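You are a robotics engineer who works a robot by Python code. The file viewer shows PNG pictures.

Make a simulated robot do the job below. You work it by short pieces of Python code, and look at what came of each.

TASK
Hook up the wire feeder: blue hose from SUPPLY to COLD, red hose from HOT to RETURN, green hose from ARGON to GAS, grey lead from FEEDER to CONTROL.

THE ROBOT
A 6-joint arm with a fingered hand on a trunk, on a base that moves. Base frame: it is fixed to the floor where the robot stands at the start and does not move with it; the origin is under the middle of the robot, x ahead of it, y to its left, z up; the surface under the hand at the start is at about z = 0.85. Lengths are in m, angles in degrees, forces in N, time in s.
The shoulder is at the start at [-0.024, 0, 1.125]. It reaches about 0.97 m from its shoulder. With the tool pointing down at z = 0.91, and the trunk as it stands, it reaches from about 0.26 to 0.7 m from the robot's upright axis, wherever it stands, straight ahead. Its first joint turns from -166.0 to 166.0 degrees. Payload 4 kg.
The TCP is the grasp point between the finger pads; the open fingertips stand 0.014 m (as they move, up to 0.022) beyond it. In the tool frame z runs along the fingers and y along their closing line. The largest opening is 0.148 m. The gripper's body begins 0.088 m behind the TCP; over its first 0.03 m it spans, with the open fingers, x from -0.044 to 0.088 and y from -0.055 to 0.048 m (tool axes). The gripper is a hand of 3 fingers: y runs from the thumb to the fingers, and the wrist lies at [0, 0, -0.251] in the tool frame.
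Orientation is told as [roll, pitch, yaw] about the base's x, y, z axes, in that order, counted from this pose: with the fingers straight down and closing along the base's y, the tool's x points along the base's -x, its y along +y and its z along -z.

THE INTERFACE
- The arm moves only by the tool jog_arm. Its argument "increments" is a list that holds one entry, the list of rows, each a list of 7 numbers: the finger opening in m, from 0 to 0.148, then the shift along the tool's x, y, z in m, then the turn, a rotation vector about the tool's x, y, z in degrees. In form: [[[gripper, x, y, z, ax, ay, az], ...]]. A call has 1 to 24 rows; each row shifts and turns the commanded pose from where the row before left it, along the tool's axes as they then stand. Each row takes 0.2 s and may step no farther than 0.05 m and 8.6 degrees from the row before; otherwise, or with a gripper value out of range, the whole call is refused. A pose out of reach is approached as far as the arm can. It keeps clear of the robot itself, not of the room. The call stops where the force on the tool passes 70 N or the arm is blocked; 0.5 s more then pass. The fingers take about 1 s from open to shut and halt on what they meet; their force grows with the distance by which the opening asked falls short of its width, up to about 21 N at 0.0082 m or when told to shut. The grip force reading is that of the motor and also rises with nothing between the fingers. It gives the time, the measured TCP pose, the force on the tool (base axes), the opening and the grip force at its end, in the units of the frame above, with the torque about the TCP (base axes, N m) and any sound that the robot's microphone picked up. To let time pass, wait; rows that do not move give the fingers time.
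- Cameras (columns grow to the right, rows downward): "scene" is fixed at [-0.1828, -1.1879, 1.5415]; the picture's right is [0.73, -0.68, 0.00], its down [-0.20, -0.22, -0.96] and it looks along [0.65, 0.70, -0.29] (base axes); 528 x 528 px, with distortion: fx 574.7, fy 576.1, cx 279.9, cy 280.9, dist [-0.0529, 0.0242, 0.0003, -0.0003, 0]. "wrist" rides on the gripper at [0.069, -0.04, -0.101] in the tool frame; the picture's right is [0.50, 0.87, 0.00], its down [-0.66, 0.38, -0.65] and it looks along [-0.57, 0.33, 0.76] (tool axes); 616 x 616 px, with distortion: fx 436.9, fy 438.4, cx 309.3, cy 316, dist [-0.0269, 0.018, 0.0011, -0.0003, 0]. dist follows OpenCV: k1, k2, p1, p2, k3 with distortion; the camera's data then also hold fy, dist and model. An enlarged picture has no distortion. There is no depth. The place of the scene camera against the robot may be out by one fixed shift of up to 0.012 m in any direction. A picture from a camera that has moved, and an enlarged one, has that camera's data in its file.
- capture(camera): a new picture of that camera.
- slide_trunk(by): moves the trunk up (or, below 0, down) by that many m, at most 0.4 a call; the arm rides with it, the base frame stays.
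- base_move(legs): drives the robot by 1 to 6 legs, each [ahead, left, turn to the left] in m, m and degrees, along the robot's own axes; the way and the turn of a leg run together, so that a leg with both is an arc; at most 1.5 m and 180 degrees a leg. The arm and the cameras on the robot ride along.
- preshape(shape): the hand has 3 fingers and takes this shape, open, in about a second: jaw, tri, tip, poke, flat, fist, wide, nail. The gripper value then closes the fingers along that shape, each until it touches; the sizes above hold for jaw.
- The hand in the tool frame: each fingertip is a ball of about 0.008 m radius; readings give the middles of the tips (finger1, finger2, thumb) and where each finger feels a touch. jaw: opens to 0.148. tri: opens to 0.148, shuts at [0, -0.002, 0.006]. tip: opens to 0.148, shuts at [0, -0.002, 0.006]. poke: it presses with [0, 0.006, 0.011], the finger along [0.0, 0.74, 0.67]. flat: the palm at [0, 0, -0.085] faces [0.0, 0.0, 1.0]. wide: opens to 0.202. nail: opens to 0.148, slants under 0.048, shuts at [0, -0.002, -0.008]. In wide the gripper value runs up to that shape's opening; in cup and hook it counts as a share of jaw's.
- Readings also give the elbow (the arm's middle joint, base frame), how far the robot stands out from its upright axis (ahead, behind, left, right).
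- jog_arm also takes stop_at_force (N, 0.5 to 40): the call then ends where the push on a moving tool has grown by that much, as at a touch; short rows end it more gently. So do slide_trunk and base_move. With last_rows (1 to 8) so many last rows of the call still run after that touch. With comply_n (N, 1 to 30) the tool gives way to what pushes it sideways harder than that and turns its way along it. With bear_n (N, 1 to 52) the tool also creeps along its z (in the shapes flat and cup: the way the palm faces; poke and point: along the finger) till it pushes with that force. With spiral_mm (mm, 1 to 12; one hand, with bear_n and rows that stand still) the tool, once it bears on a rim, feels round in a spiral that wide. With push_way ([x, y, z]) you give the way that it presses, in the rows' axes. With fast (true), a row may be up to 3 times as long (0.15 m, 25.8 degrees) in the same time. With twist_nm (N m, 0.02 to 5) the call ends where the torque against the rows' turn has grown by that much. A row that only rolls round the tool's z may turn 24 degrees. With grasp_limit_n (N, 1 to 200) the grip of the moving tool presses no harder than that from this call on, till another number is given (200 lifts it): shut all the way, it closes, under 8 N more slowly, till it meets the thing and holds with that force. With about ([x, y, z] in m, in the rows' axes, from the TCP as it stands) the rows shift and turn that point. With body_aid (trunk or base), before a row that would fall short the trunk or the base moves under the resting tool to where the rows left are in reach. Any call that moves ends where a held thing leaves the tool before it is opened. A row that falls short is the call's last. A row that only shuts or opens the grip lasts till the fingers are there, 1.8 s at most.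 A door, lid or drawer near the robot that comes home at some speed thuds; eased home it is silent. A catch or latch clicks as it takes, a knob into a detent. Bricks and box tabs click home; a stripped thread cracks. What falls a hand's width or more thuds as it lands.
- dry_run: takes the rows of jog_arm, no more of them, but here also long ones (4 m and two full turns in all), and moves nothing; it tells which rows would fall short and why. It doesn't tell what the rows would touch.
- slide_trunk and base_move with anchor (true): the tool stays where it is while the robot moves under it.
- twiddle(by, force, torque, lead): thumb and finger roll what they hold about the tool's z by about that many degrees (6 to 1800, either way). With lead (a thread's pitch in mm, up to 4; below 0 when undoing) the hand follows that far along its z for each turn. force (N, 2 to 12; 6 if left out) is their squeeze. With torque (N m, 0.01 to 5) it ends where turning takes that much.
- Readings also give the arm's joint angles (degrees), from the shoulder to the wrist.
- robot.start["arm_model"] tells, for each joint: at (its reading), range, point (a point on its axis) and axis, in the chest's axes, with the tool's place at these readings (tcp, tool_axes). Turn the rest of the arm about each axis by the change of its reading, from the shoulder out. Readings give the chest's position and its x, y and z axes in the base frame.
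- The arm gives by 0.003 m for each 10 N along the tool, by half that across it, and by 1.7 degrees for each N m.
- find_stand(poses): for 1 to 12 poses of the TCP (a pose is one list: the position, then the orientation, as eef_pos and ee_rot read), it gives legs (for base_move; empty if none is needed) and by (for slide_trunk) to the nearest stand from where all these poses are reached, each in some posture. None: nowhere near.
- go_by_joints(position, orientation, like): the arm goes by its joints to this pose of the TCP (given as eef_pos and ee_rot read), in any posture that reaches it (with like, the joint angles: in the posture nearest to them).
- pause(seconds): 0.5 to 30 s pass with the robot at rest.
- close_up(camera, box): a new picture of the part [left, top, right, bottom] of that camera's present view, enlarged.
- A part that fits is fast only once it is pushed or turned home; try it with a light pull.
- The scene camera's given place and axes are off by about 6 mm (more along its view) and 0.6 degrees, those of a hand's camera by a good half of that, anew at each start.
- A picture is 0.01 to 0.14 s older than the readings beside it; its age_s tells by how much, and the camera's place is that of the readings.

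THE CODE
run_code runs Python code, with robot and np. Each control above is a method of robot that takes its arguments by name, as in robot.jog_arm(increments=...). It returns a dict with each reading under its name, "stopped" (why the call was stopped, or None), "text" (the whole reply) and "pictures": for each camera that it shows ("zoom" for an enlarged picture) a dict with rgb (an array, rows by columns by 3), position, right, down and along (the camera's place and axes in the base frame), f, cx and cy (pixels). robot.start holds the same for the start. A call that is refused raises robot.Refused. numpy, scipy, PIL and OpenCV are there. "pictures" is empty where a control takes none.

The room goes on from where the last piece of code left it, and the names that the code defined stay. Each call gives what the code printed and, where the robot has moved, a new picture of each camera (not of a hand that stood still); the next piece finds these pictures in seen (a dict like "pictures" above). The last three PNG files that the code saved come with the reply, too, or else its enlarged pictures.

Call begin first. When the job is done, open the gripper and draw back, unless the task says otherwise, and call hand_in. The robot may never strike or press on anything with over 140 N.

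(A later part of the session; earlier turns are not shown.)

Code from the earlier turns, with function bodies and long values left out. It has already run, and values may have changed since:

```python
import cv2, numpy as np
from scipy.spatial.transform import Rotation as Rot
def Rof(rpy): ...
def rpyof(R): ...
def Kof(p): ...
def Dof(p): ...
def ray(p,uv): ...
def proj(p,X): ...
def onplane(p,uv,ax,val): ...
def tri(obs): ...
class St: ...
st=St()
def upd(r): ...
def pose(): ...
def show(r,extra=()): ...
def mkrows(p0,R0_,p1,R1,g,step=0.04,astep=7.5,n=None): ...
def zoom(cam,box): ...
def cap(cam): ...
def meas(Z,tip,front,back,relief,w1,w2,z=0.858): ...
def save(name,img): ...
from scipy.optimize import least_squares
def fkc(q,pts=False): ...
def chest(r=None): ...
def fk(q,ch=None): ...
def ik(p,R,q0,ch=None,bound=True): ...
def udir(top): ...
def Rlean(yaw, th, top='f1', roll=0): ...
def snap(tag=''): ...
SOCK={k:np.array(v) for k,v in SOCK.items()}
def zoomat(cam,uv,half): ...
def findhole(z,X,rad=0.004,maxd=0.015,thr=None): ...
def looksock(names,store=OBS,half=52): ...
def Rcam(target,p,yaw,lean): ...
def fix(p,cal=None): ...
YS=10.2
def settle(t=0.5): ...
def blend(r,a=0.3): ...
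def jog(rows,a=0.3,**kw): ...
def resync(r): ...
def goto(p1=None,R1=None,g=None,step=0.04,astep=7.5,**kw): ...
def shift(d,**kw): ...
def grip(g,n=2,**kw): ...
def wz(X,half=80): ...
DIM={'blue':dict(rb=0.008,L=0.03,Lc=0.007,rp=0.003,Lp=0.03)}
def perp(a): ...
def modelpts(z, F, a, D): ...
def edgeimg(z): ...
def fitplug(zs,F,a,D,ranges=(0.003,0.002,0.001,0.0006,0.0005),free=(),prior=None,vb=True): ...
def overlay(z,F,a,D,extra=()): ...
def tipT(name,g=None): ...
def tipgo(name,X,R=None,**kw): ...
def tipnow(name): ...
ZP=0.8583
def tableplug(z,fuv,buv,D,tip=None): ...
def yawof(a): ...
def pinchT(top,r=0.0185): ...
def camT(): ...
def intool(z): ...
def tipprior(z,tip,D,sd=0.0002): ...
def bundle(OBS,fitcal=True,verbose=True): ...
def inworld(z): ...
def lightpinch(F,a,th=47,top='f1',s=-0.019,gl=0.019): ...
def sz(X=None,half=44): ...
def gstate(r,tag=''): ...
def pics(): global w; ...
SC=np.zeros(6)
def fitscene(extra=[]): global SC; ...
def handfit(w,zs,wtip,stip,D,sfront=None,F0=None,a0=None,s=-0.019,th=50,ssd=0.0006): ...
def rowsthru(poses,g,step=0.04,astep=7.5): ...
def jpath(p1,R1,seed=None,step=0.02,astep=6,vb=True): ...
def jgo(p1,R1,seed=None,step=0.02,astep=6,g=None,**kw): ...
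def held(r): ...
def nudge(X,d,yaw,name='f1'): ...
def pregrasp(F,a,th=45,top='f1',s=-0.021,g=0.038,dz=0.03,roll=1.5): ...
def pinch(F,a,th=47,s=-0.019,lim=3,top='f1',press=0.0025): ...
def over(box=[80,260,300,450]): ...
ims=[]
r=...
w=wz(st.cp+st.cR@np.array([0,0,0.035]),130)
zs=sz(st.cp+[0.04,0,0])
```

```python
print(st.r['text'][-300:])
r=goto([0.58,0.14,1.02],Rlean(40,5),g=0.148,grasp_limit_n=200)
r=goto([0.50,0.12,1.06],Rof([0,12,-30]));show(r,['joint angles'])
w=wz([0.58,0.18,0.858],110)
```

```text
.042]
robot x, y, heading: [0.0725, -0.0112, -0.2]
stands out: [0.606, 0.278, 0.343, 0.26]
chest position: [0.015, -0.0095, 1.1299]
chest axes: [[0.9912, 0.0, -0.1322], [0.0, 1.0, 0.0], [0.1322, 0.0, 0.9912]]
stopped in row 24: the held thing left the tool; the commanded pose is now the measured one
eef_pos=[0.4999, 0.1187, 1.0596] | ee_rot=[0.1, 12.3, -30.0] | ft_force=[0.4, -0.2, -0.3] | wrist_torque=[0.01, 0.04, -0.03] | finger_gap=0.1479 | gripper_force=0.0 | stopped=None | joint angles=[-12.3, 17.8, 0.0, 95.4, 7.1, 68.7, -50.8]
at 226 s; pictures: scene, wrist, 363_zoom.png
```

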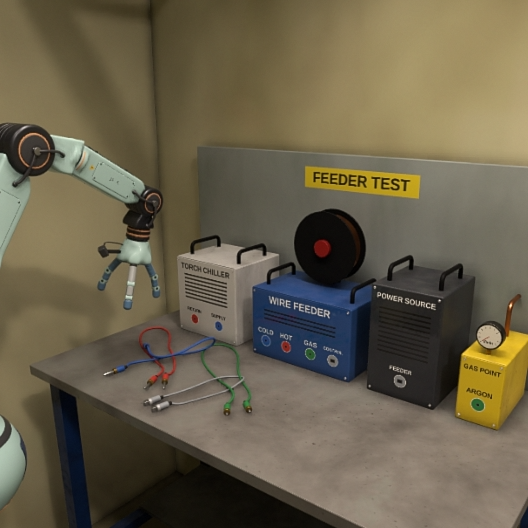

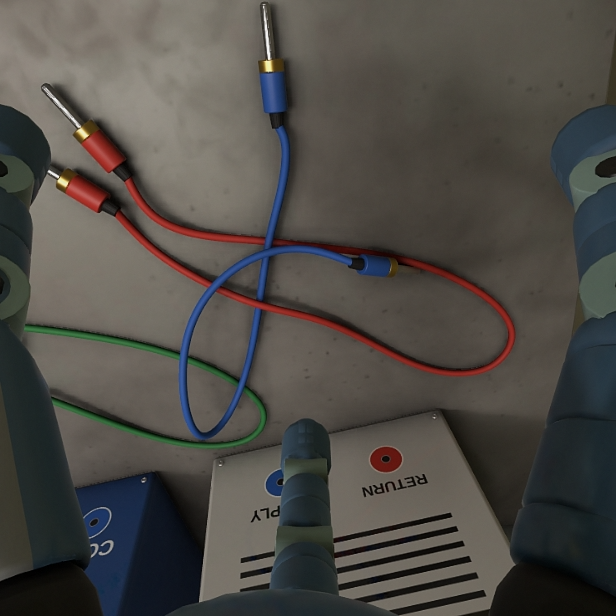

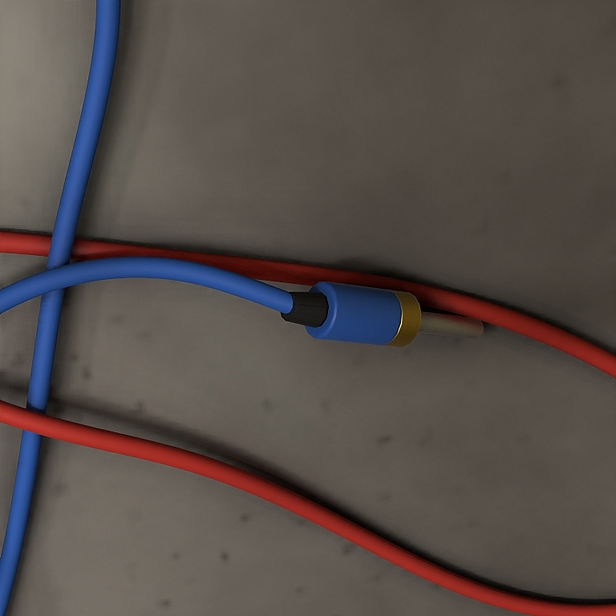

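```python
def wfull():
    z=dict(cap('wrist'));z['tp'],z['tR']=st.cp.copy(),st.cR.copy();return inworld(z)
def topmap(z,xr=(0.33,0.85),yr=(-0.35,0.35),res=0.0007,h=0.854,grid=True):
    xs=np.arange(xr[1],xr[0],-res);ys=np.arange(yr[1],yr[0],-res)
    Y,X=np.meshgrid(ys,xs);P=np.stack([X,Y,np.full_like(X,h)],-1).reshape(-1,3)-z['position']
    c=np.stack([P@z['right'],P@z['down'],P@z['along']],1);ok=c[:,2]>0.01;n=c[:,:2]/np.maximum(c[:,2:],0.01)
    d=Dof(z);r2=(n**2).sum(1,keepdims=True);n=n*(1+d[0]*r2+d[1]*r2**2)
    K=Kof(z);u=n[:,0]*K[0,0]+K[0,2];v=n[:,1]*K[1,1]+K[1,2];u[~ok]=-9
    im=cv2.remap(z['rgb'],u.reshape(X.shape).astype(np.float32),v.reshape(X.shape).astype(np.float32),cv2.INTER_CUBIC)
    im=np.clip(im*1.35,0,255).astype(np.uint8)
    if grid:
        for x in np.arange(np.ceil(xr[0]*20)/20,xr[1],0.05):
            for y in np.arange(np.ceil(yr[0]*20)/20,yr[1],0.05):
                cv2.circle(im,(int((yr[1]-y)/res),int((xr[1]-x)/res)),1,(255,255,0),-1)
            cv2.putText(im,'%.2f'%x,(2,int((xr[1]-x)/res)+4),0,0.4,(255,255,0),1)
        for y in np.arange(np.ceil(yr[0]*10)/10,yr[1],0.1):cv2.putText(im,'%.1f'%y,(int((yr[1]-y)/res)-12,12),0,0.4,(255,255,0),1)
    return im
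wf=wfull();save('a.png',topmap(wf,(0.35,0.8),(-0.15,0.35),0.0006))
wi=inworld(w);zs=fix(sz([0.575,0.17,0.86]),SC)
F=onplane(wi,(408,320),2,ZP);B=onplane(wi,(322,311),2,ZP)
F,a,_=fitplug([wi],F,F-B,DIM['blue'],prior=tipprior(wi,(484,326),DIM['blue']))
save('b.png',np.hstack([overlay(wi,F,a,DIM['blue'])[:528],overlay(zs,F,a,DIM['blue'])]))
```

```text
F [0.5841 0.207  0.8634] yaw 74.9 pitch -11.8 inl 47/67 {}
at 226 s; pictures: a.png, b.png
```

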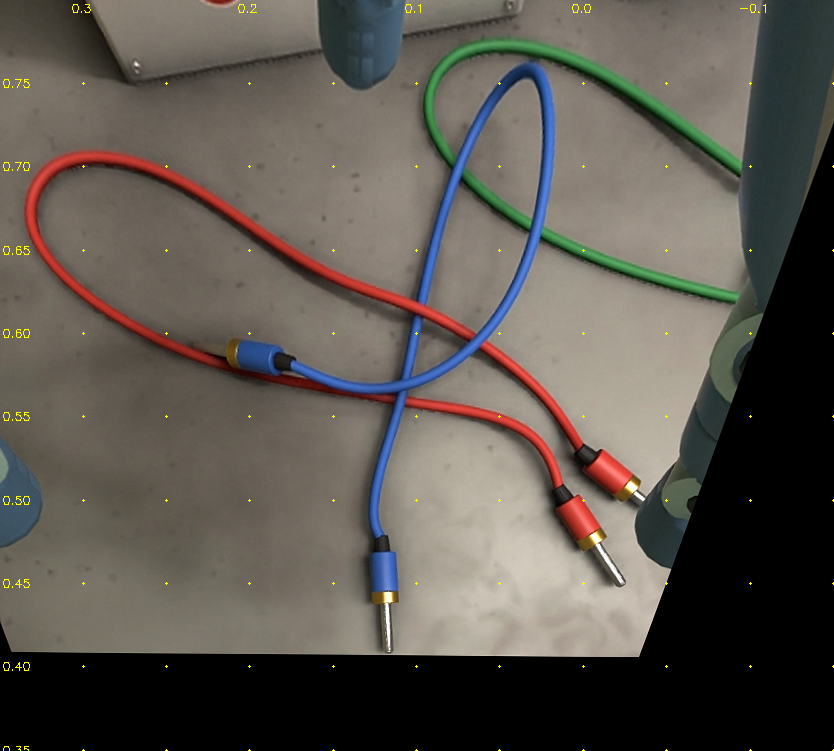

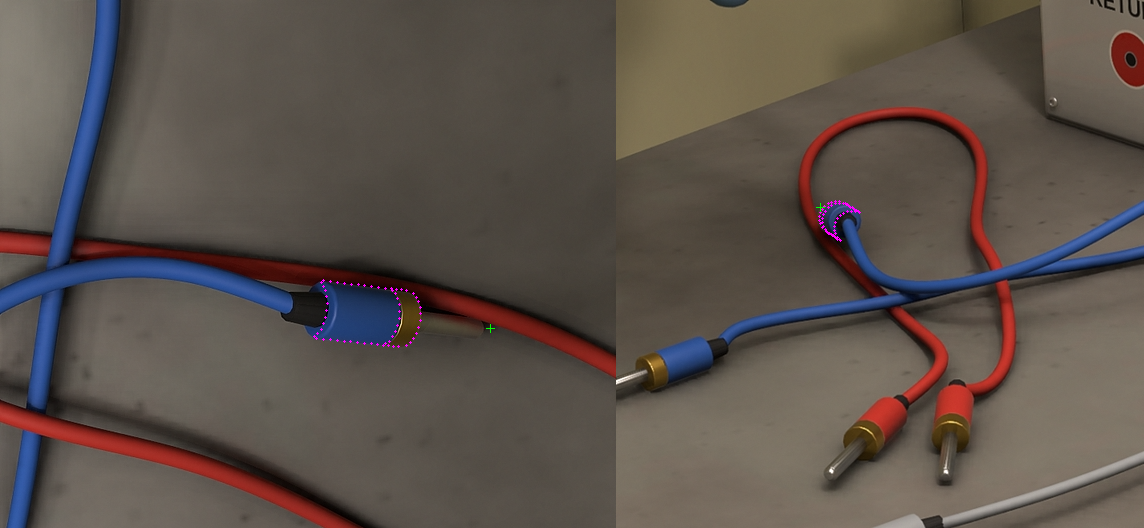

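```python
w0=w
r=jgo([0.56,0.17,0.97],Rlean(75,20),step=0.03,astep=7,g=0.045)
r=jgo([0.578,0.19,0.915],Rlean(75,45),step=0.03,astep=7);show(r,['joint angles'])
w=wz(F-a*0.005,110);zs=sz(F)
save('a.png',w['rgb']);save('b.png',zs['rgb'])
```

```text
q [-12.3  17.9   0.   95.3   7.   68.5 -50.8] -> [-11.4  24.6   0.  102.9  26.6  39.  -23.7] err 0.0 dev 0.010 n 7
q [-11.4  24.7   0.  102.9  26.6  39.1 -23.8] -> [ -3.3  35.5   0.  107.1  76.4  43.2 -76.8] err 0.0 dev 0.017 n 6
eef_pos=[0.58, 0.19, 0.9143] | ee_rot=[26.4, 37.9, -66.0] | ft_force=[0.6, 0.1, -0.3] | wrist_torque=[-0.04, -0.03, -0.01] | finger_gap=0.0433 | gripper_force=0.1 | stopped=None | joint angles=[-3.4, 35.5, 0.0, 107.1, 76.5, 43.3, -76.5]
at 230 s; pictures: scene, wrist, a.png, b.png
```

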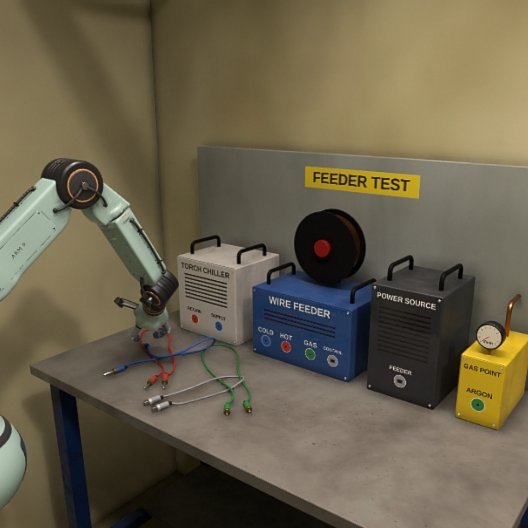

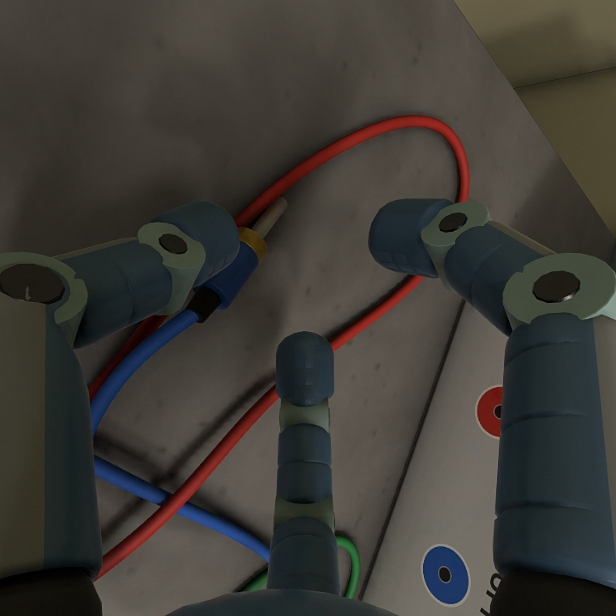

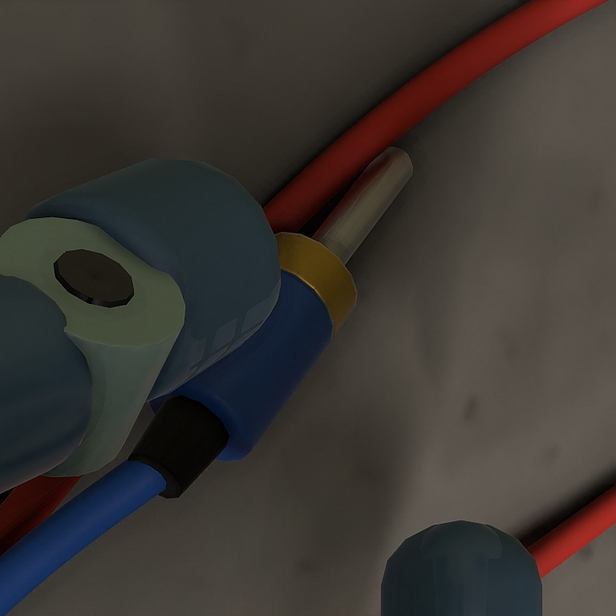

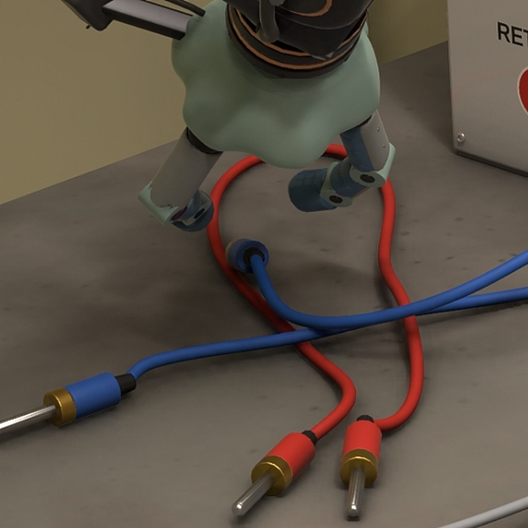

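```python
wa,wb,zc=inworld(w0),inworld(w),fix(zs,SC)
T,e=tri([(wa,(483,326)),(wb,(403,153))]);print('tip',T,e)
Rl,e=tri([(wa,(287,306)),(wb,(150,477)),(zc,(257,262))]);print('relief end',Rl,e,np.linalg.norm(T-Rl))
a=(T-Rl)/np.linalg.norm(T-Rl);F=T-a*0.03
def pr2(F,a):return np.r_[tipprior(wa,(483,326),DIM['blue'],0.0005)(F,a),tipprior(wb,(403,153),DIM['blue'],0.0005)(F,a)]
F,a,_=fitplug([wa,wb],F,a,DIM['blue'],ranges=(0.0015,0.001,0.0006),prior=pr2)
print('pinch',F-0.02*a,'tip',F+0.03*a)
print('red',[onplane(wb,u,2,0.853) for u in [(290,210),(50,505)]],[onplane(wa,u,2,0.853) for u in [(250,266),(350,278)]])
save('a.png',np.hstack([overlay(wa,F,a,DIM['blue']),overlay(wb,F,a,DIM['blue'])]))
```

```text
tip [0.6102 0.2487 0.8173] [0.0002 0.0002]
relief end [0.5713 0.1703 0.8739] [0.0017 0.0015 0.0003] 0.1042353855675872
F [0.6031 0.2281 0.8276] yaw 62.7 pitch -31.2 inl 46/77 {}
pinch [0.5953 0.2129 0.8379] tip [0.6149 0.2509 0.812 ]
red [array([0.5785, 0.2155, 0.853 ]), array([0.5688, 0.1608, 0.853 ])] [array([0.5695, 0.1636, 0.853 ]), array([0.575, 0.193, 0.853])]
at 230 s; pictures: a.png
```

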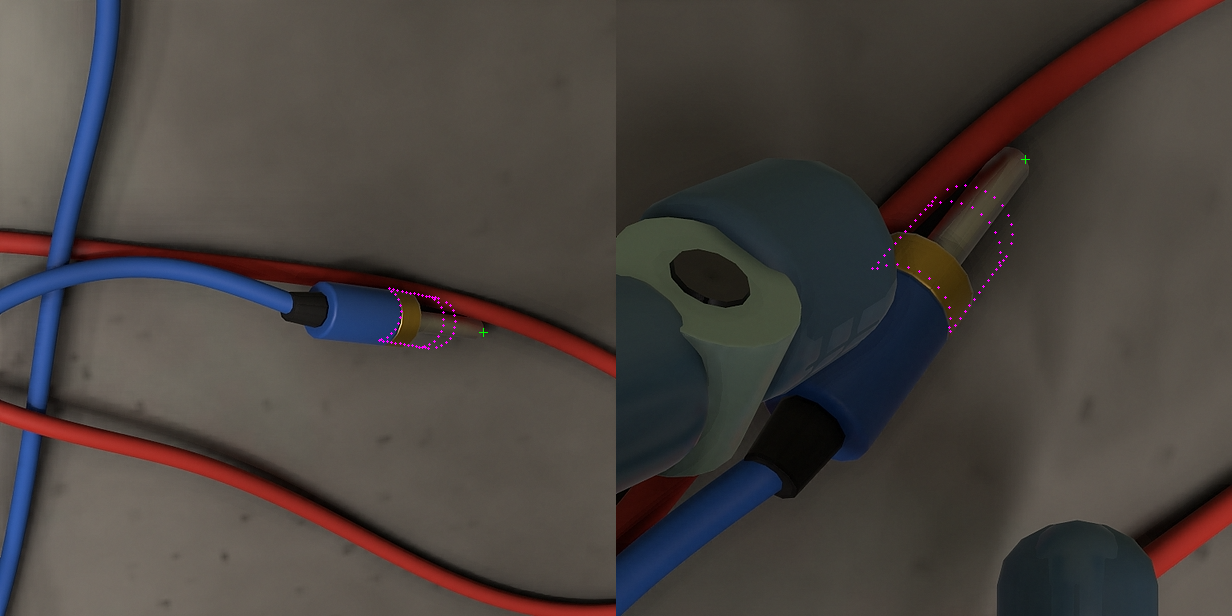

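```python
T=onplane(wb,(403,153),2,0.853);print(T,onplane(wa,(483,326),2,0.853))
a=(T-Rl)/np.linalg.norm(T-Rl);F=T-a*0.03;print(np.linalg.norm(T-Rl))
def pr2(F,a):return np.r_[tipprior(wb,(403,153),DIM['blue'],0.0004)(F,a),((F+a*0.03)[2]-0.853)/0.001,(proj(zc,F-a*0.04)-(257,262))/zc['f']*1.5/0.001]
F,a,_=fitplug([wb],F,a,DIM['blue'],ranges=(0.002,0.0015,0.001,0.0006),prior=pr2)
print('pinch',F-0.02*a,'tip',F+0.03*a,pr2(F,a))
save('a.png',np.hstack([overlay(wa,F,a,DIM['blue']),overlay(wb,F,a,DIM['blue'])]))
```

```text
[0.5905 0.2342 0.853 ] [0.593  0.2347 0.853 ]
0.0699455564832348
F [0.58   0.2063 0.8642] yaw 75.5 pitch -14.6 inl 42/55 {}
pinch [0.5752 0.1876 0.8692] tip [0.5873 0.2344 0.8567] [-0.1425 -4.9202  3.6666  0.1185  0.2845]
at 230 s; pictures: a.png
```

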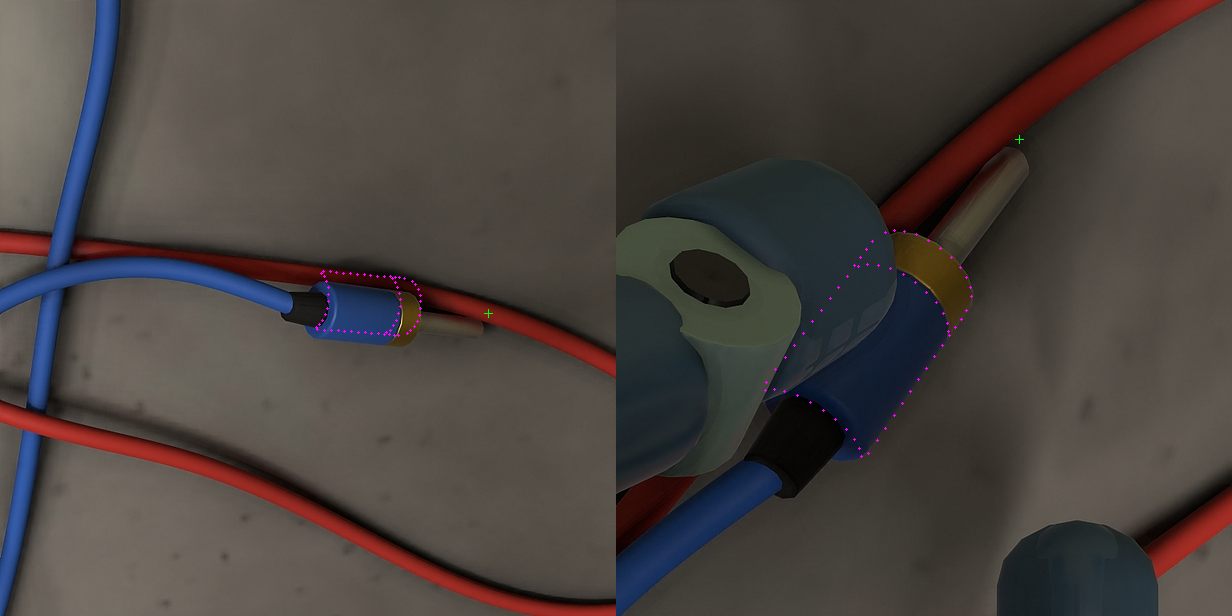

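```python
F=np.array([0.5805,0.2063,0.8635]);a=np.array([np.cos(np.radians(75.3))*np.cos(np.radians(16.5)),np.sin(np.radians(75.3))*np.cos(np.radians(16.5)),-np.sin(np.radians(16.5))])
R=Rlean(75.3,45,'f1',0);C=F-0.017*a+np.array([0,0,0.001])
st.gp=C-R@np.array([0,0,0.006])
r=goto(st.gp+[0,0,0.02],R,g=0.036);r=goto(st.gp+[0,0,0.001],step=0.003,stop_at_force=3);gstate(r)
w=wz(st.cp+st.cR@np.array([0,0,0.015]),110);zs=sz(F)
wb=inworld(w);F2,a2,_=fitplug([wb],F,a,DIM['blue'],ranges=(0.003,0.002,0.0015,0.001,0.0006),prior=lambda F,a:[((F+a*0.03)[2]-0.854)/0.002])
def relhand(F,a):
    u=udir(st.top);l=np.cross([0,0,1.],u);Ft=st.cR.T@(F-st.cp);at=st.cR.T@a
    s=(np.array([0,0,0.006])-Ft)@at;d=Ft+s*at-[0,0,0.006];up=np.cross(l,at)
    print('centroid s %.1f, axis offset lat %.1f up %.1f mm, lean %.1f side %.1f'%(s*1000,d@l*1000,d@up*1000,np.degrees(np.arctan2(at[2],at@u)),np.degrees(np.arcsin(at@l))))
    return st.cR@d
relhand(F2,a2)
save('a.png',overlay(wb,F2,a2,DIM['blue']));save('b.png',zs['rgb'])
```

```text
t232.6 gap 0.0347 F 0.1 tips(u,l,z) [[26.0, -0.4, 6.5], [-11.8, 22.3, 6.2], [-12.7, -22.9, 6.0]] touch [None, None, None] ft [-0.4, 0.7, 1.4] 
F [0.5825 0.2068 0.8627] yaw 74.9 pitch -14.3 inl 46/64 {}
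centroid s -18.6, axis offset lat 1.9 up -3.1 mm, lean 59.3 side 0.4
at 233 s; pictures: scene, wrist, a.png, b.png
```

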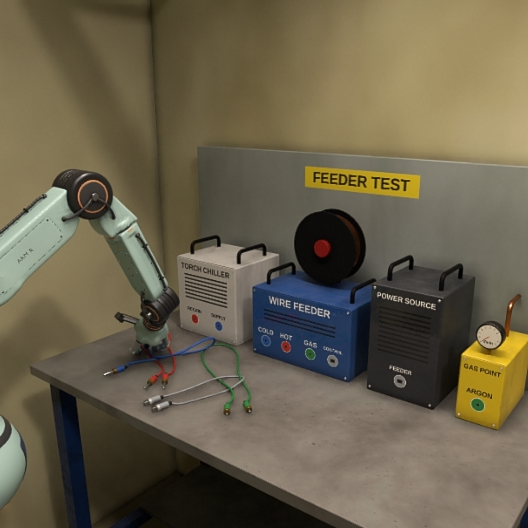

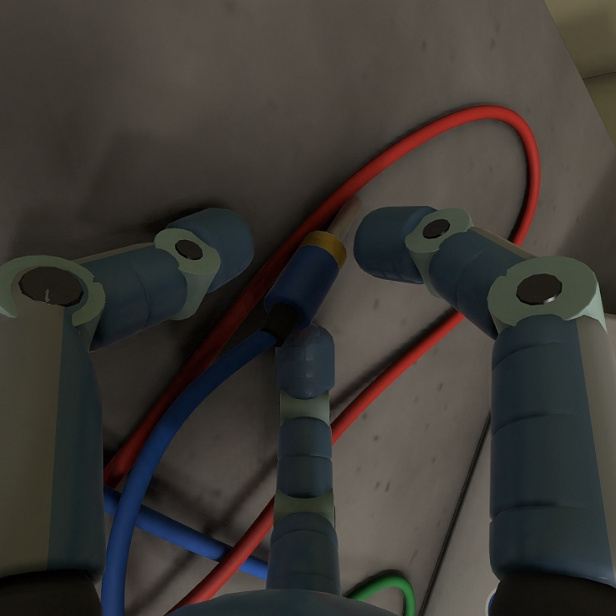

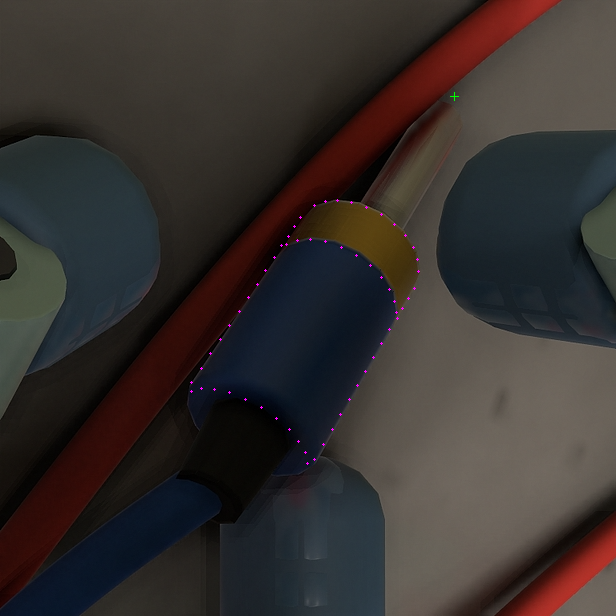

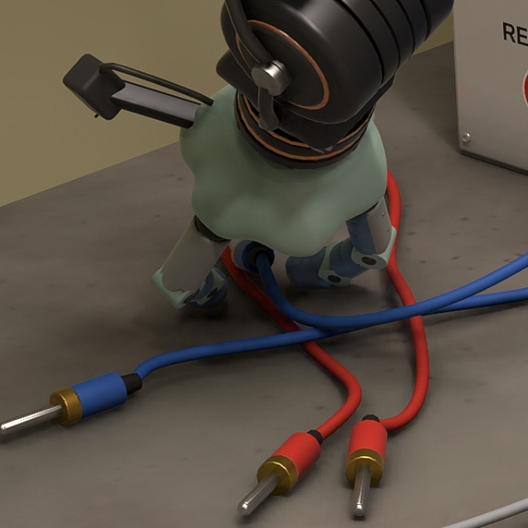

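```python
l=np.cross([0,0,1.],udir('f1'))
r=goto(st.cp+st.cR@l*0.0019+a2*0.0012+[0,0,-0.0015],g=0.026,a=0);r=grip(0.026,1);gstate(r)
r=shift([0,0,-0.0012],a=0);gstate(r)
r=grip(0.0,1,grasp_limit_n=4);r=settle(0.8);gstate(r)
r=shift([0,0,0.006],step=0.003,grasp_limit_n=10);gstate(r)
r=shift([0,0,0.004],step=0.001,grasp_limit_n=200);gstate(r)
r=shift([0,0,0.004],step=0.001);gstate(r)
w=wz(st.cp+st.cR@np.array([0,0,0.015]),110);zs=sz(F)
save('a.png',w['rgb']);save('b.png',zs['rgb'])
```

```text
t233.5 gap 0.0275 F 0.0 tips(u,l,z) [[20.7, -0.2, 4.7], [-11.0, 17.6, 5.0], [-11.3, -18.1, 5.5]] touch [None, None, None] ft [-0.5, 0.0, -0.1] 
 t234.0 gap 0.0275 F 0.0 tips(u,l,z) [[20.7, -0.2, 4.7], [-11.0, 17.6, 5.0], [-11.3, -18.1, 5.5]] touch [None, None, None] ft [0.6, 0.5, 0.7] 
 t236.3 gap 0.0158 F 3.4 tips(u,l,z) [[13.9, -0.3, 4.3], [-7.9, 11.6, 5.6], [-7.9, -12.7, 6.3]] touch [[-4.7, 0.2, 4.0], [2.2, -4.2, -2.1], [2.3, 5.4, -2.0]] ft [-0.4, 0.0, 0.7] 
 t237.1 gap 0.0158 F 7.0 tips(u,l,z) [[13.4, 0.4, 5.1], [-7.9, 11.6, 5.6], [-6.6, -11.8, 4.7]] touch [[-4.5, 1.1, 2.1], [2.4, -4.2, -1.2], [1.8, 6.0, -0.8]] ft [-0.6, -0.3, -0.5] 
 t238.1 gap 0.0159 F 14.8 tips(u,l,z) [[13.5, -0.4, 5.2], [-7.1, 12.7, 5.5], [-6.3, -10.6, 5.0]] touch [[-5.4, 1.6, 1.9], [2.4, -5.9, -1.7], [1.7, 4.5, -0.7]] ft [0.4, -1.1, 0.2] 
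 t239.2 gap 0.0159 F 14.8 tips(u,l,z) [[13.5, -0.4, 5.2], [-7.1, 12.7, 5.5], [-6.3, -10.6, 5.0]] touch [[-4.8, 1.4, 2.5], [2.2, -4.7, -1.4], [1.7, 3.9, -1.2]] ft [-1.1, 0.0, -0.6]
at 239 s; pictures: scene, wrist, a.png, b.png
```

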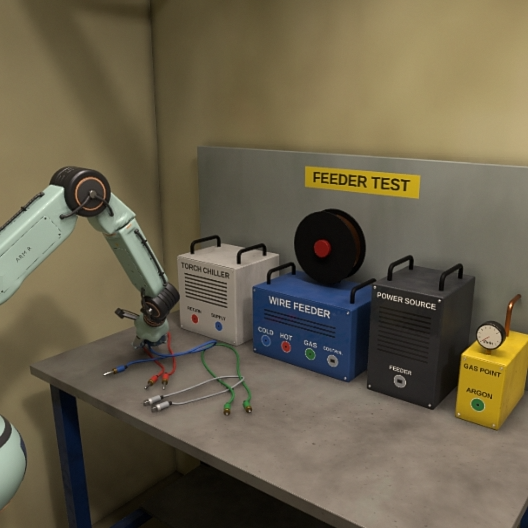

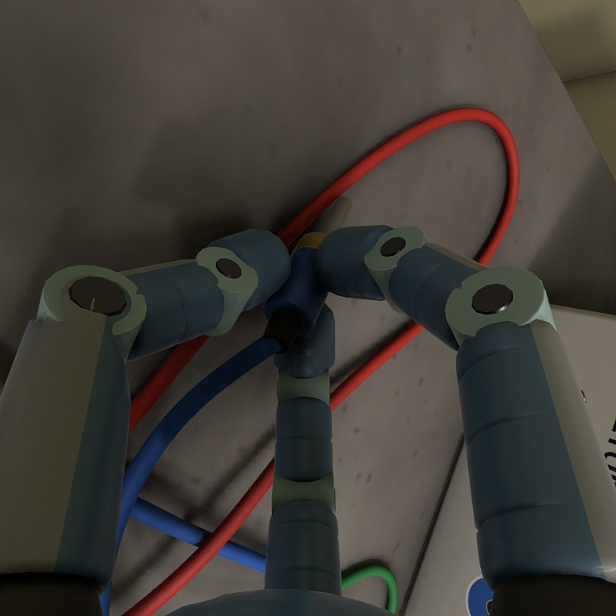

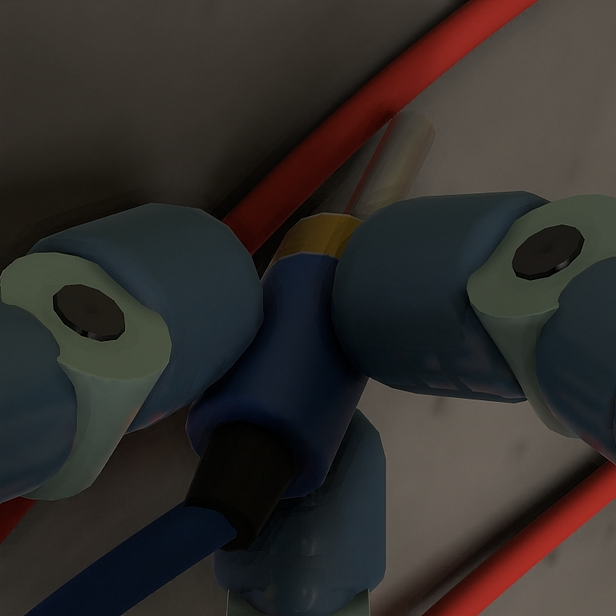

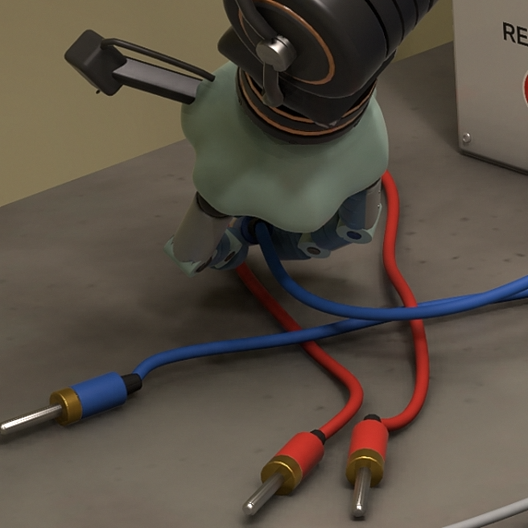

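```python
ims=[]
for p,yaw,th,seed in [([0.59,0.19,0.935],65,38,None),([0.64,0.14,0.95],14,27,[-14,25,0,105,0,15,45]),([0.668,0.088,0.915],YS,61,[-9,35,0,112,-5,-22,60])]:
    r=jgo(p,Rlean(yaw,th),seed,step=0.01,astep=4);gstate(r);print(r['joint angles']);ims.append(over())
    if not held(r):break
save('c.png',np.hstack(ims))
w=wz(st.cp+st.cR@np.array([0,0,0.035]),130);zs=sz(st.cp+[0.04,0,0])
save('a.png',w['rgb']);save('b.png',zs['rgb'])
```

```text
q [ -2.9  39.3   0.  106.4  78.9  43.1 -81.1] -> [ -7.1  30.3   0.  108.3  71.3  32.5 -60.1] err 0.0 dev 0.002 n 6
 t240.8 gap 0.0159 F 14.6 tips(u,l,z) [[13.5, -0.4, 5.2], [-7.1, 12.7, 5.5], [-6.3, -10.6, 5.0]] touch [[-5.9, -0.2, 1.6], [2.4, -5.0, -1.4], [1.3, 3.8, -1.2]] ft [-0.1, 0.1, -0.3] 
[-7.4, 29.9, 0.0, 108.6, 71.3, 32.0, -59.8]
q [ -7.2  30.2   0.  108.4  71.3  32.4 -60. ] -> [-14.4  27.7   0.  104.3  -7.6  13.8  66.8] err 0.0 dev 0.037 n 25
 t246.9 gap 0.0158 F 15.4 tips(u,l,z) [[12.9, -0.3, 5.5], [-7.3, 10.9, 4.9], [-6.3, -10.6, 5.0]] touch [[-5.4, -0.3, 1.0], [2.2, -3.9, -1.0], [1.3, 4.2, -1.0]] ft [-0.1, 0.3, -0.5] 
[-14.6, 27.6, 0.0, 104.5, -8.7, 13.6, 68.0]
q [-14.5  27.6   0.  104.5  -8.2  13.6  67.4] -> [ -8.   37.7   0.  121.   -2.  -47.1  59.3] err 0.0 dev 0.022 n 12
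 t249.7 gap 0.0159 F 14.4 tips(u,l,z) [[11.9, -0.4, 3.5], [-7.3, 10.9, 4.9], [-6.3, -10.6, 5.0]] touch [[-3.7, 0.5, 2.1], [2.9, -3.8, -0.6], [1.1, 4.2, -0.4]] ft [-0.4, 0.0, 0.1] 
[-8.1, 37.5, 0.0, 121.0, -2.1, -46.9, 59.3]
at 250 s; pictures: scene, wrist, c.png, a.png, b.png
```

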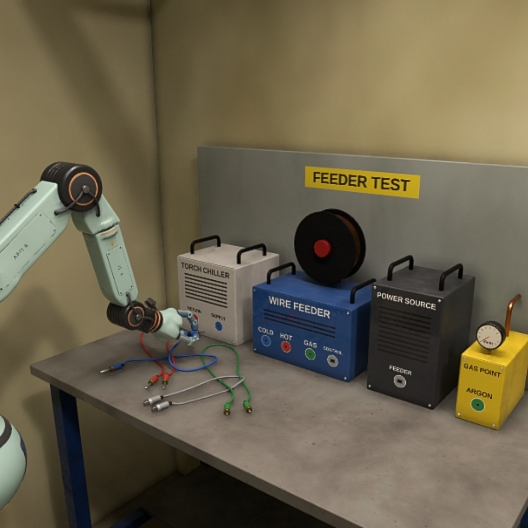

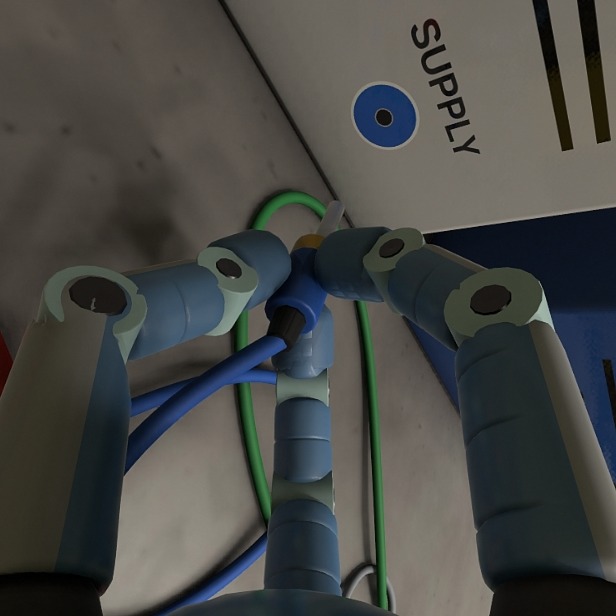

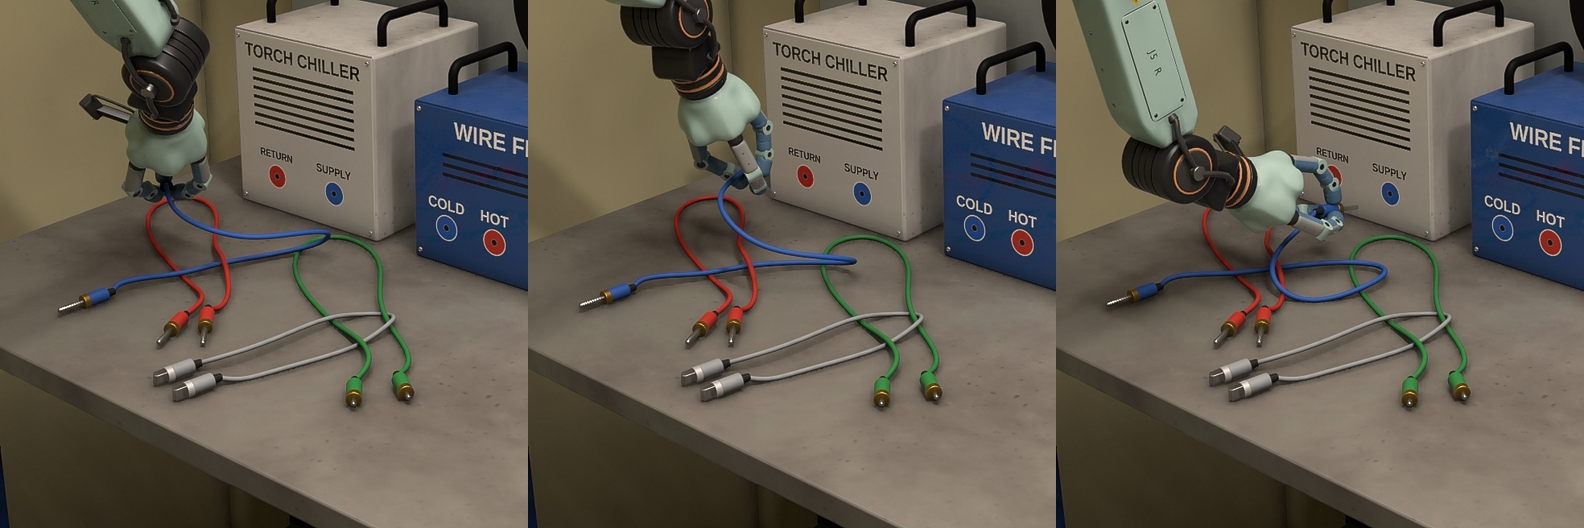

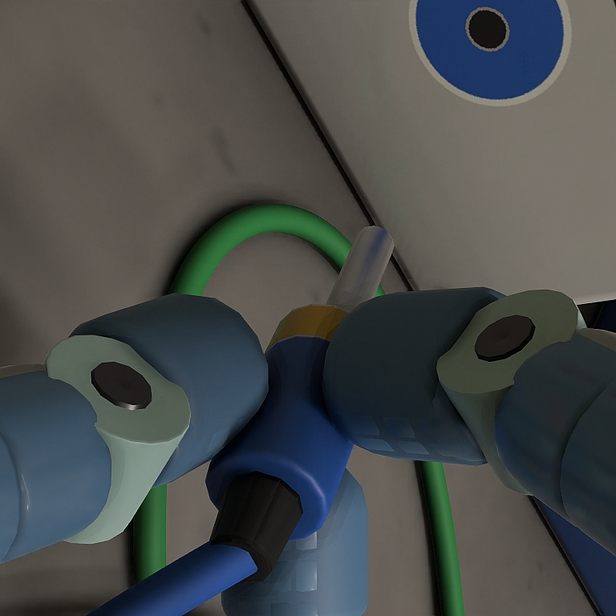

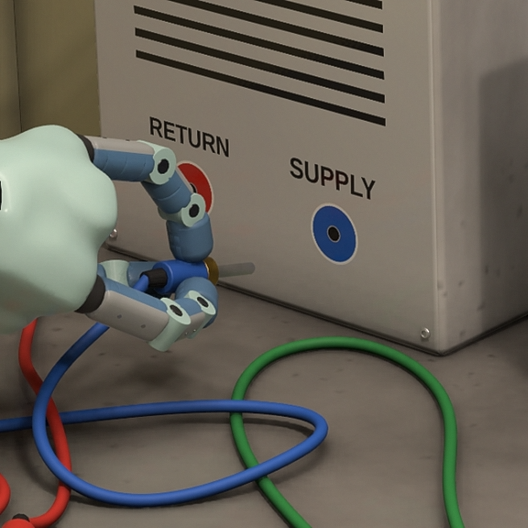

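```python
def fithand(w,zs,D,wtipc=None,stipc=None,init=None,usescene=True,tipback=0.003):
    wi=inworld(w);zc=fix(zs,SC) if zs is not None else None
    F0,a0=init if init is not None else (st.cp+st.cR@st.Ft,st.cR@st.at)
    C=st.cp+st.cR@np.array(st.r['fingertips']).mean(0)
    def pr(F,a):
        T=F+a*(D['Lp']-tipback);out=list(np.cross(C-F,a)/0.002)
        if wtipc is not None: out+=list((proj(wi,T)-wtipc)/wi['f']*((T-wi['position'])@wi['along'])/0.00015)
        if stipc is not None:
            dT=proj(zc,T)-proj(zc,F)
            out+=list((dT-(np.array(stipc[0])-stipc[1]))/zc['f']*1.5/0.0005)
        return out
    F,a,_=fitplug([wi],F0,a0,D,ranges=(0.003,0.002,0.0015,0.001,0.0006,0.0005),prior=pr)
    st.Ft=st.cR.T@(F-st.cp);st.at=st.cR.T@a;relhand(F,a);print('prior res',np.round(pr(F,a),1))
    return F,a
C=st.cp+st.cR@np.array([0,0,0.005]);a0=Rot.from_euler('z',YS,degrees=True).apply([1,0,0])
F,a=fithand(w,zs,DIM['blue'],(374,243),None,init=(C+a0*0.018,a0))
zc=fix(zs,SC)
def big(im,c,h=66,k=4):
    x,y=int(c[0])-h,int(c[1])-h;x=int(np.clip(x,0,im.shape[1]-2*h));y=int(np.clip(y,0,im.shape[0]-2*h));print('crop origin',x,y,'scale',k)
    return cv2.resize(im[y:y+2*h,x:x+2*h],None,fx=k,fy=k,interpolation=cv2.INTER_CUBIC)
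save('a.png',overlay(inworld(w),F,a,DIM['blue']));save('b.png',np.hstack([big(zs['rgb'],(205,270)),big(overlay(zc,F,a,DIM['blue']),(205,270))]))
hw=findhole(inworld(w),SOCK['SUPPLY']);hs=findhole(zc,SOCK['SUPPLY']);print(hw,hs,tri([(inworld(w),hw[1]),(zc,hs[1])]),SOCK['SUPPLY'])
```

```text
F [0.6898 0.0907 0.9102] yaw 10.8 pitch -3.1 inl 30/47 {}
centroid s -16.6, axis offset lat 1.5 up -1.2 mm, lean 64.1 side -0.5
prior res [ -0.2   0.6  -0.7  31.8 -16.7]
crop origin 139 204 scale 4
crop origin 139 204 scale 4
(np.float64(0.0012100959388740523), array([487.0111,  28.9085]), np.float64(0.007333619722175128)) (np.float64(0.0004961452715086165), array([333.1887, 233.4528]), np.float64(0.006715402708860976)) (array([0.7762, 0.1077, 0.901 ]), array([0.0003, 0.0003])) [0.7772 0.1081 0.9012]
at 250 s; pictures: a.png, b.png
```

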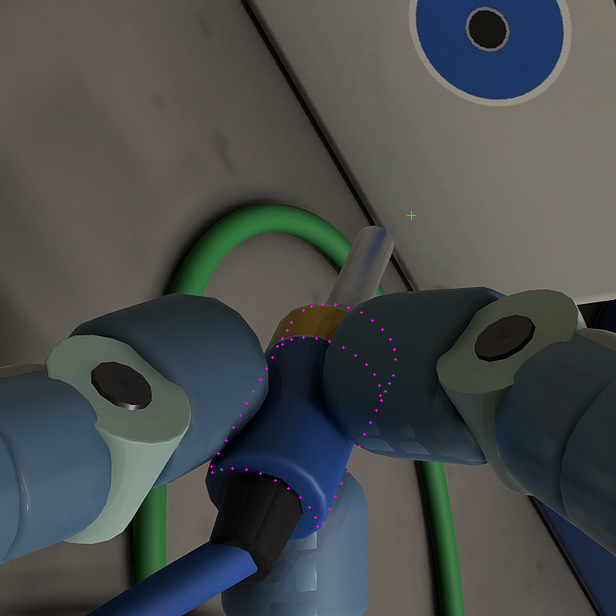

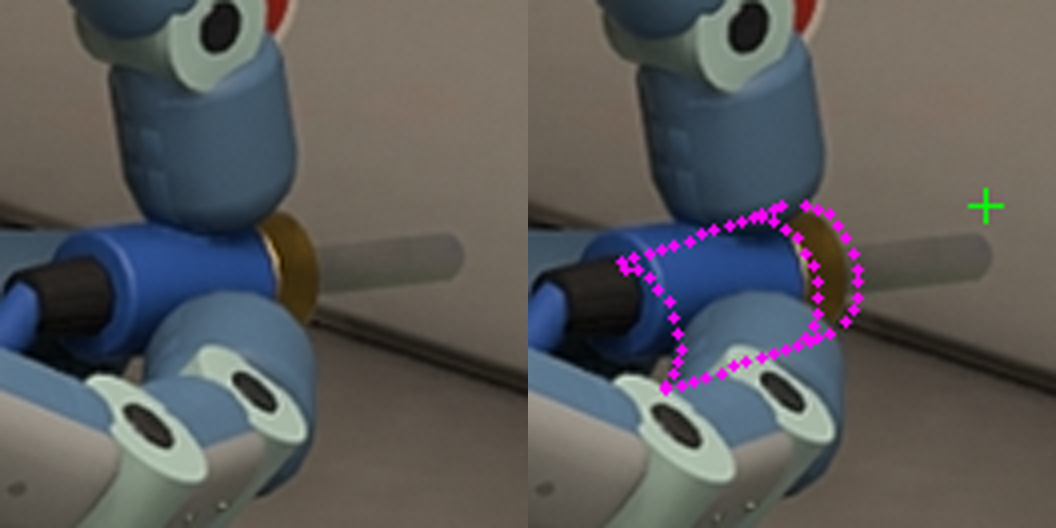

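```python
def ptfit(obs,D,init=None):
    # obs: (picture, s along the axis, pixel, sd in m)
    if init is None: init=(st.cp+st.cR@st.Ft,st.cR@st.at)
    F0,a0=init;e1,e2=perp(a0)
    def un(x):a=a0+x[3]*e1*30+x[4]*e2*30;return F0+x[:3],a/np.linalg.norm(a)
    def res(x):
        F,a=un(x);out=[]
        for z,s,uv,sd in obs:
            P=F+a*s;out+=list((proj(z,P)-uv)/z['f']*((P-z['position'])@z['along'])/sd)
        return np.r_[out,x/0.02]
    so=least_squares(res,np.zeros(5),x_scale=1e-3);F,a=un(so.x)
    print('F',F,'tip',F+a*D['Lp'],'yaw %.1f pitch %.1f'%(yawof(a),np.degrees(np.arcsin(a[2]))),so.fun[:-5].round(1))
    return F,a
def sethand(F,a): st.Ft=st.cR.T@(F-st.cp);st.at=st.cR.T@a;relhand(F,a)
wi=inworld(w)
F,a=ptfit([(wi,0.027,(374,243),0.0003),(wi,-0.03,(266,495),0.0004),(wi,-0.04,(243,548),0.0006),(zc,0.027,(249.75,268.25),0.0005),(zc,-0.03,(162,278.3),0.0007),(zc,-0.04,(145.3,280.3),0.001)],DIM['blue'])
sethand(F,a)
save('a.png',overlay(wi,F,a,DIM['blue']));save('b.png',big(overlay(zc,F,a,DIM['blue']),(205,270)))
```

```text
F [0.6895 0.0913 0.9084] tip [0.7186 0.0949 0.902 ] yaw 7.1 pitch -12.3 [ 0.6 -0.1  0.6 -0.8 -0.1  0.8 -0.6  0.9 -0.5  0.6  0.   0.3]
centroid s -16.7, axis offset lat -0.2 up -0.2 mm, lean 73.2 side 3.1
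crop origin 139 204 scale 4
at 250 s; pictures: a.png, b.png
```

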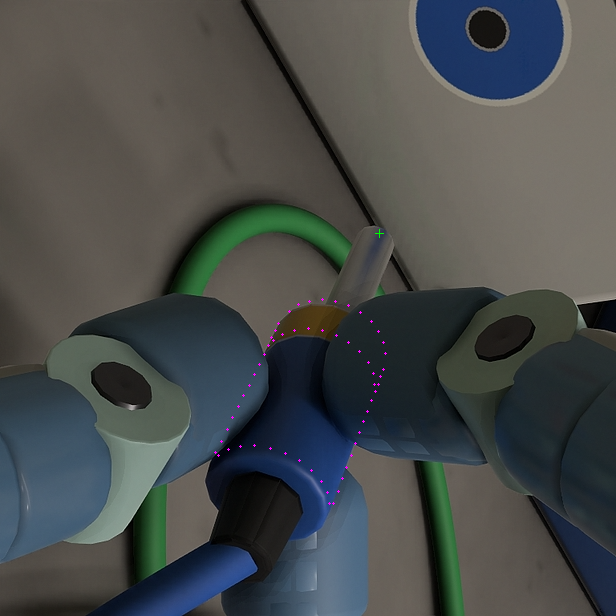

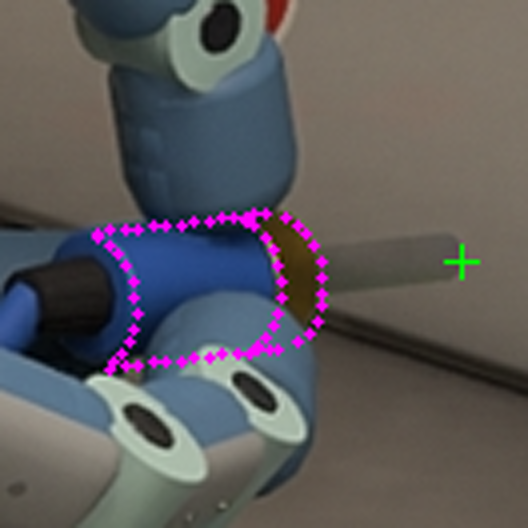

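```python
NS=np.array([np.cos(np.radians(YS)),np.sin(np.radians(YS)),0]);LS=np.array([-NS[1],NS[0],0])
def rotbetween(a,b):
    v=np.cross(a,b);s=np.linalg.norm(v)
    return np.eye(3) if s<1e-9 else Rot.from_rotvec(v/s*np.arctan2(s,a@b)).as_matrix()
def aimpose(H,depth,D,n=None):
    n=NS if n is None else n
    R=rotbetween(st.cR@st.at,n)@st.cR
    return H+n*depth-R@(st.Ft+st.at*D['Lp']),R
def sockpics(name,D,half=70):
    global w,zs,wi,zc,Hs
    T=st.cp+st.cR@(st.Ft+st.at*D['Lp']*0.3)
    w=wz(T,half);zs=sz(T);wi=inworld(w);zc=fix(zs,SC)
    hw=findhole(wi,SOCK[name],maxd=0.008);hs=findhole(zc,SOCK[name],maxd=0.008)
    if hw and hs:
        Hs,e=tri([(wi,hw[1]),(zc,hs[1])]);print('hole',Hs,e,'vs',SOCK[name])
    else: print('hole',hw,hs)
    F,a=st.cp+st.cR@st.Ft,st.cR@st.at
    print('pred wrist tipc',proj(wi,F+a*(D['Lp']-0.003)),'scene',proj(zc,F+a*(D['Lp']-0.003)))
    save('a.png',overlay(wi,F,a,D,[SOCK[name]]));save('b.png',big(zs['rgb'],proj(zc,T),88,3))
H=np.array([0.7765,0.1078,0.9011]);SOCK['SUPPLY']=H
p,R=aimpose(H,-0.012,DIM['blue']);r=goto(p,R,step=0.006,astep=2,stop_at_force=3);gstate(r)
sockpics('SUPPLY',DIM['blue'],100)
```

```text
t252.1 gap 0.0158 F 15.0 tips(u,l,z) [[13.0, -0.0, 5.0], [-7.3, 10.9, 4.9], [-6.3, -10.6, 5.0]] touch [[-5.1, -0.1, 1.1], [2.8, -3.6, -1.2], [1.8, 3.8, -1.4]] ft [-1.4, -0.4, -0.2] 
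hole [0.7768 0.1083 0.9007] [0.0002 0.0002] vs [0.7765 0.1078 0.9011]
pred wrist tipc [324.3501 228.3764] scene [270.7642 242.4764]
crop origin 157 165 scale 3
at 252 s; pictures: scene, wrist, a.png, b.png
```

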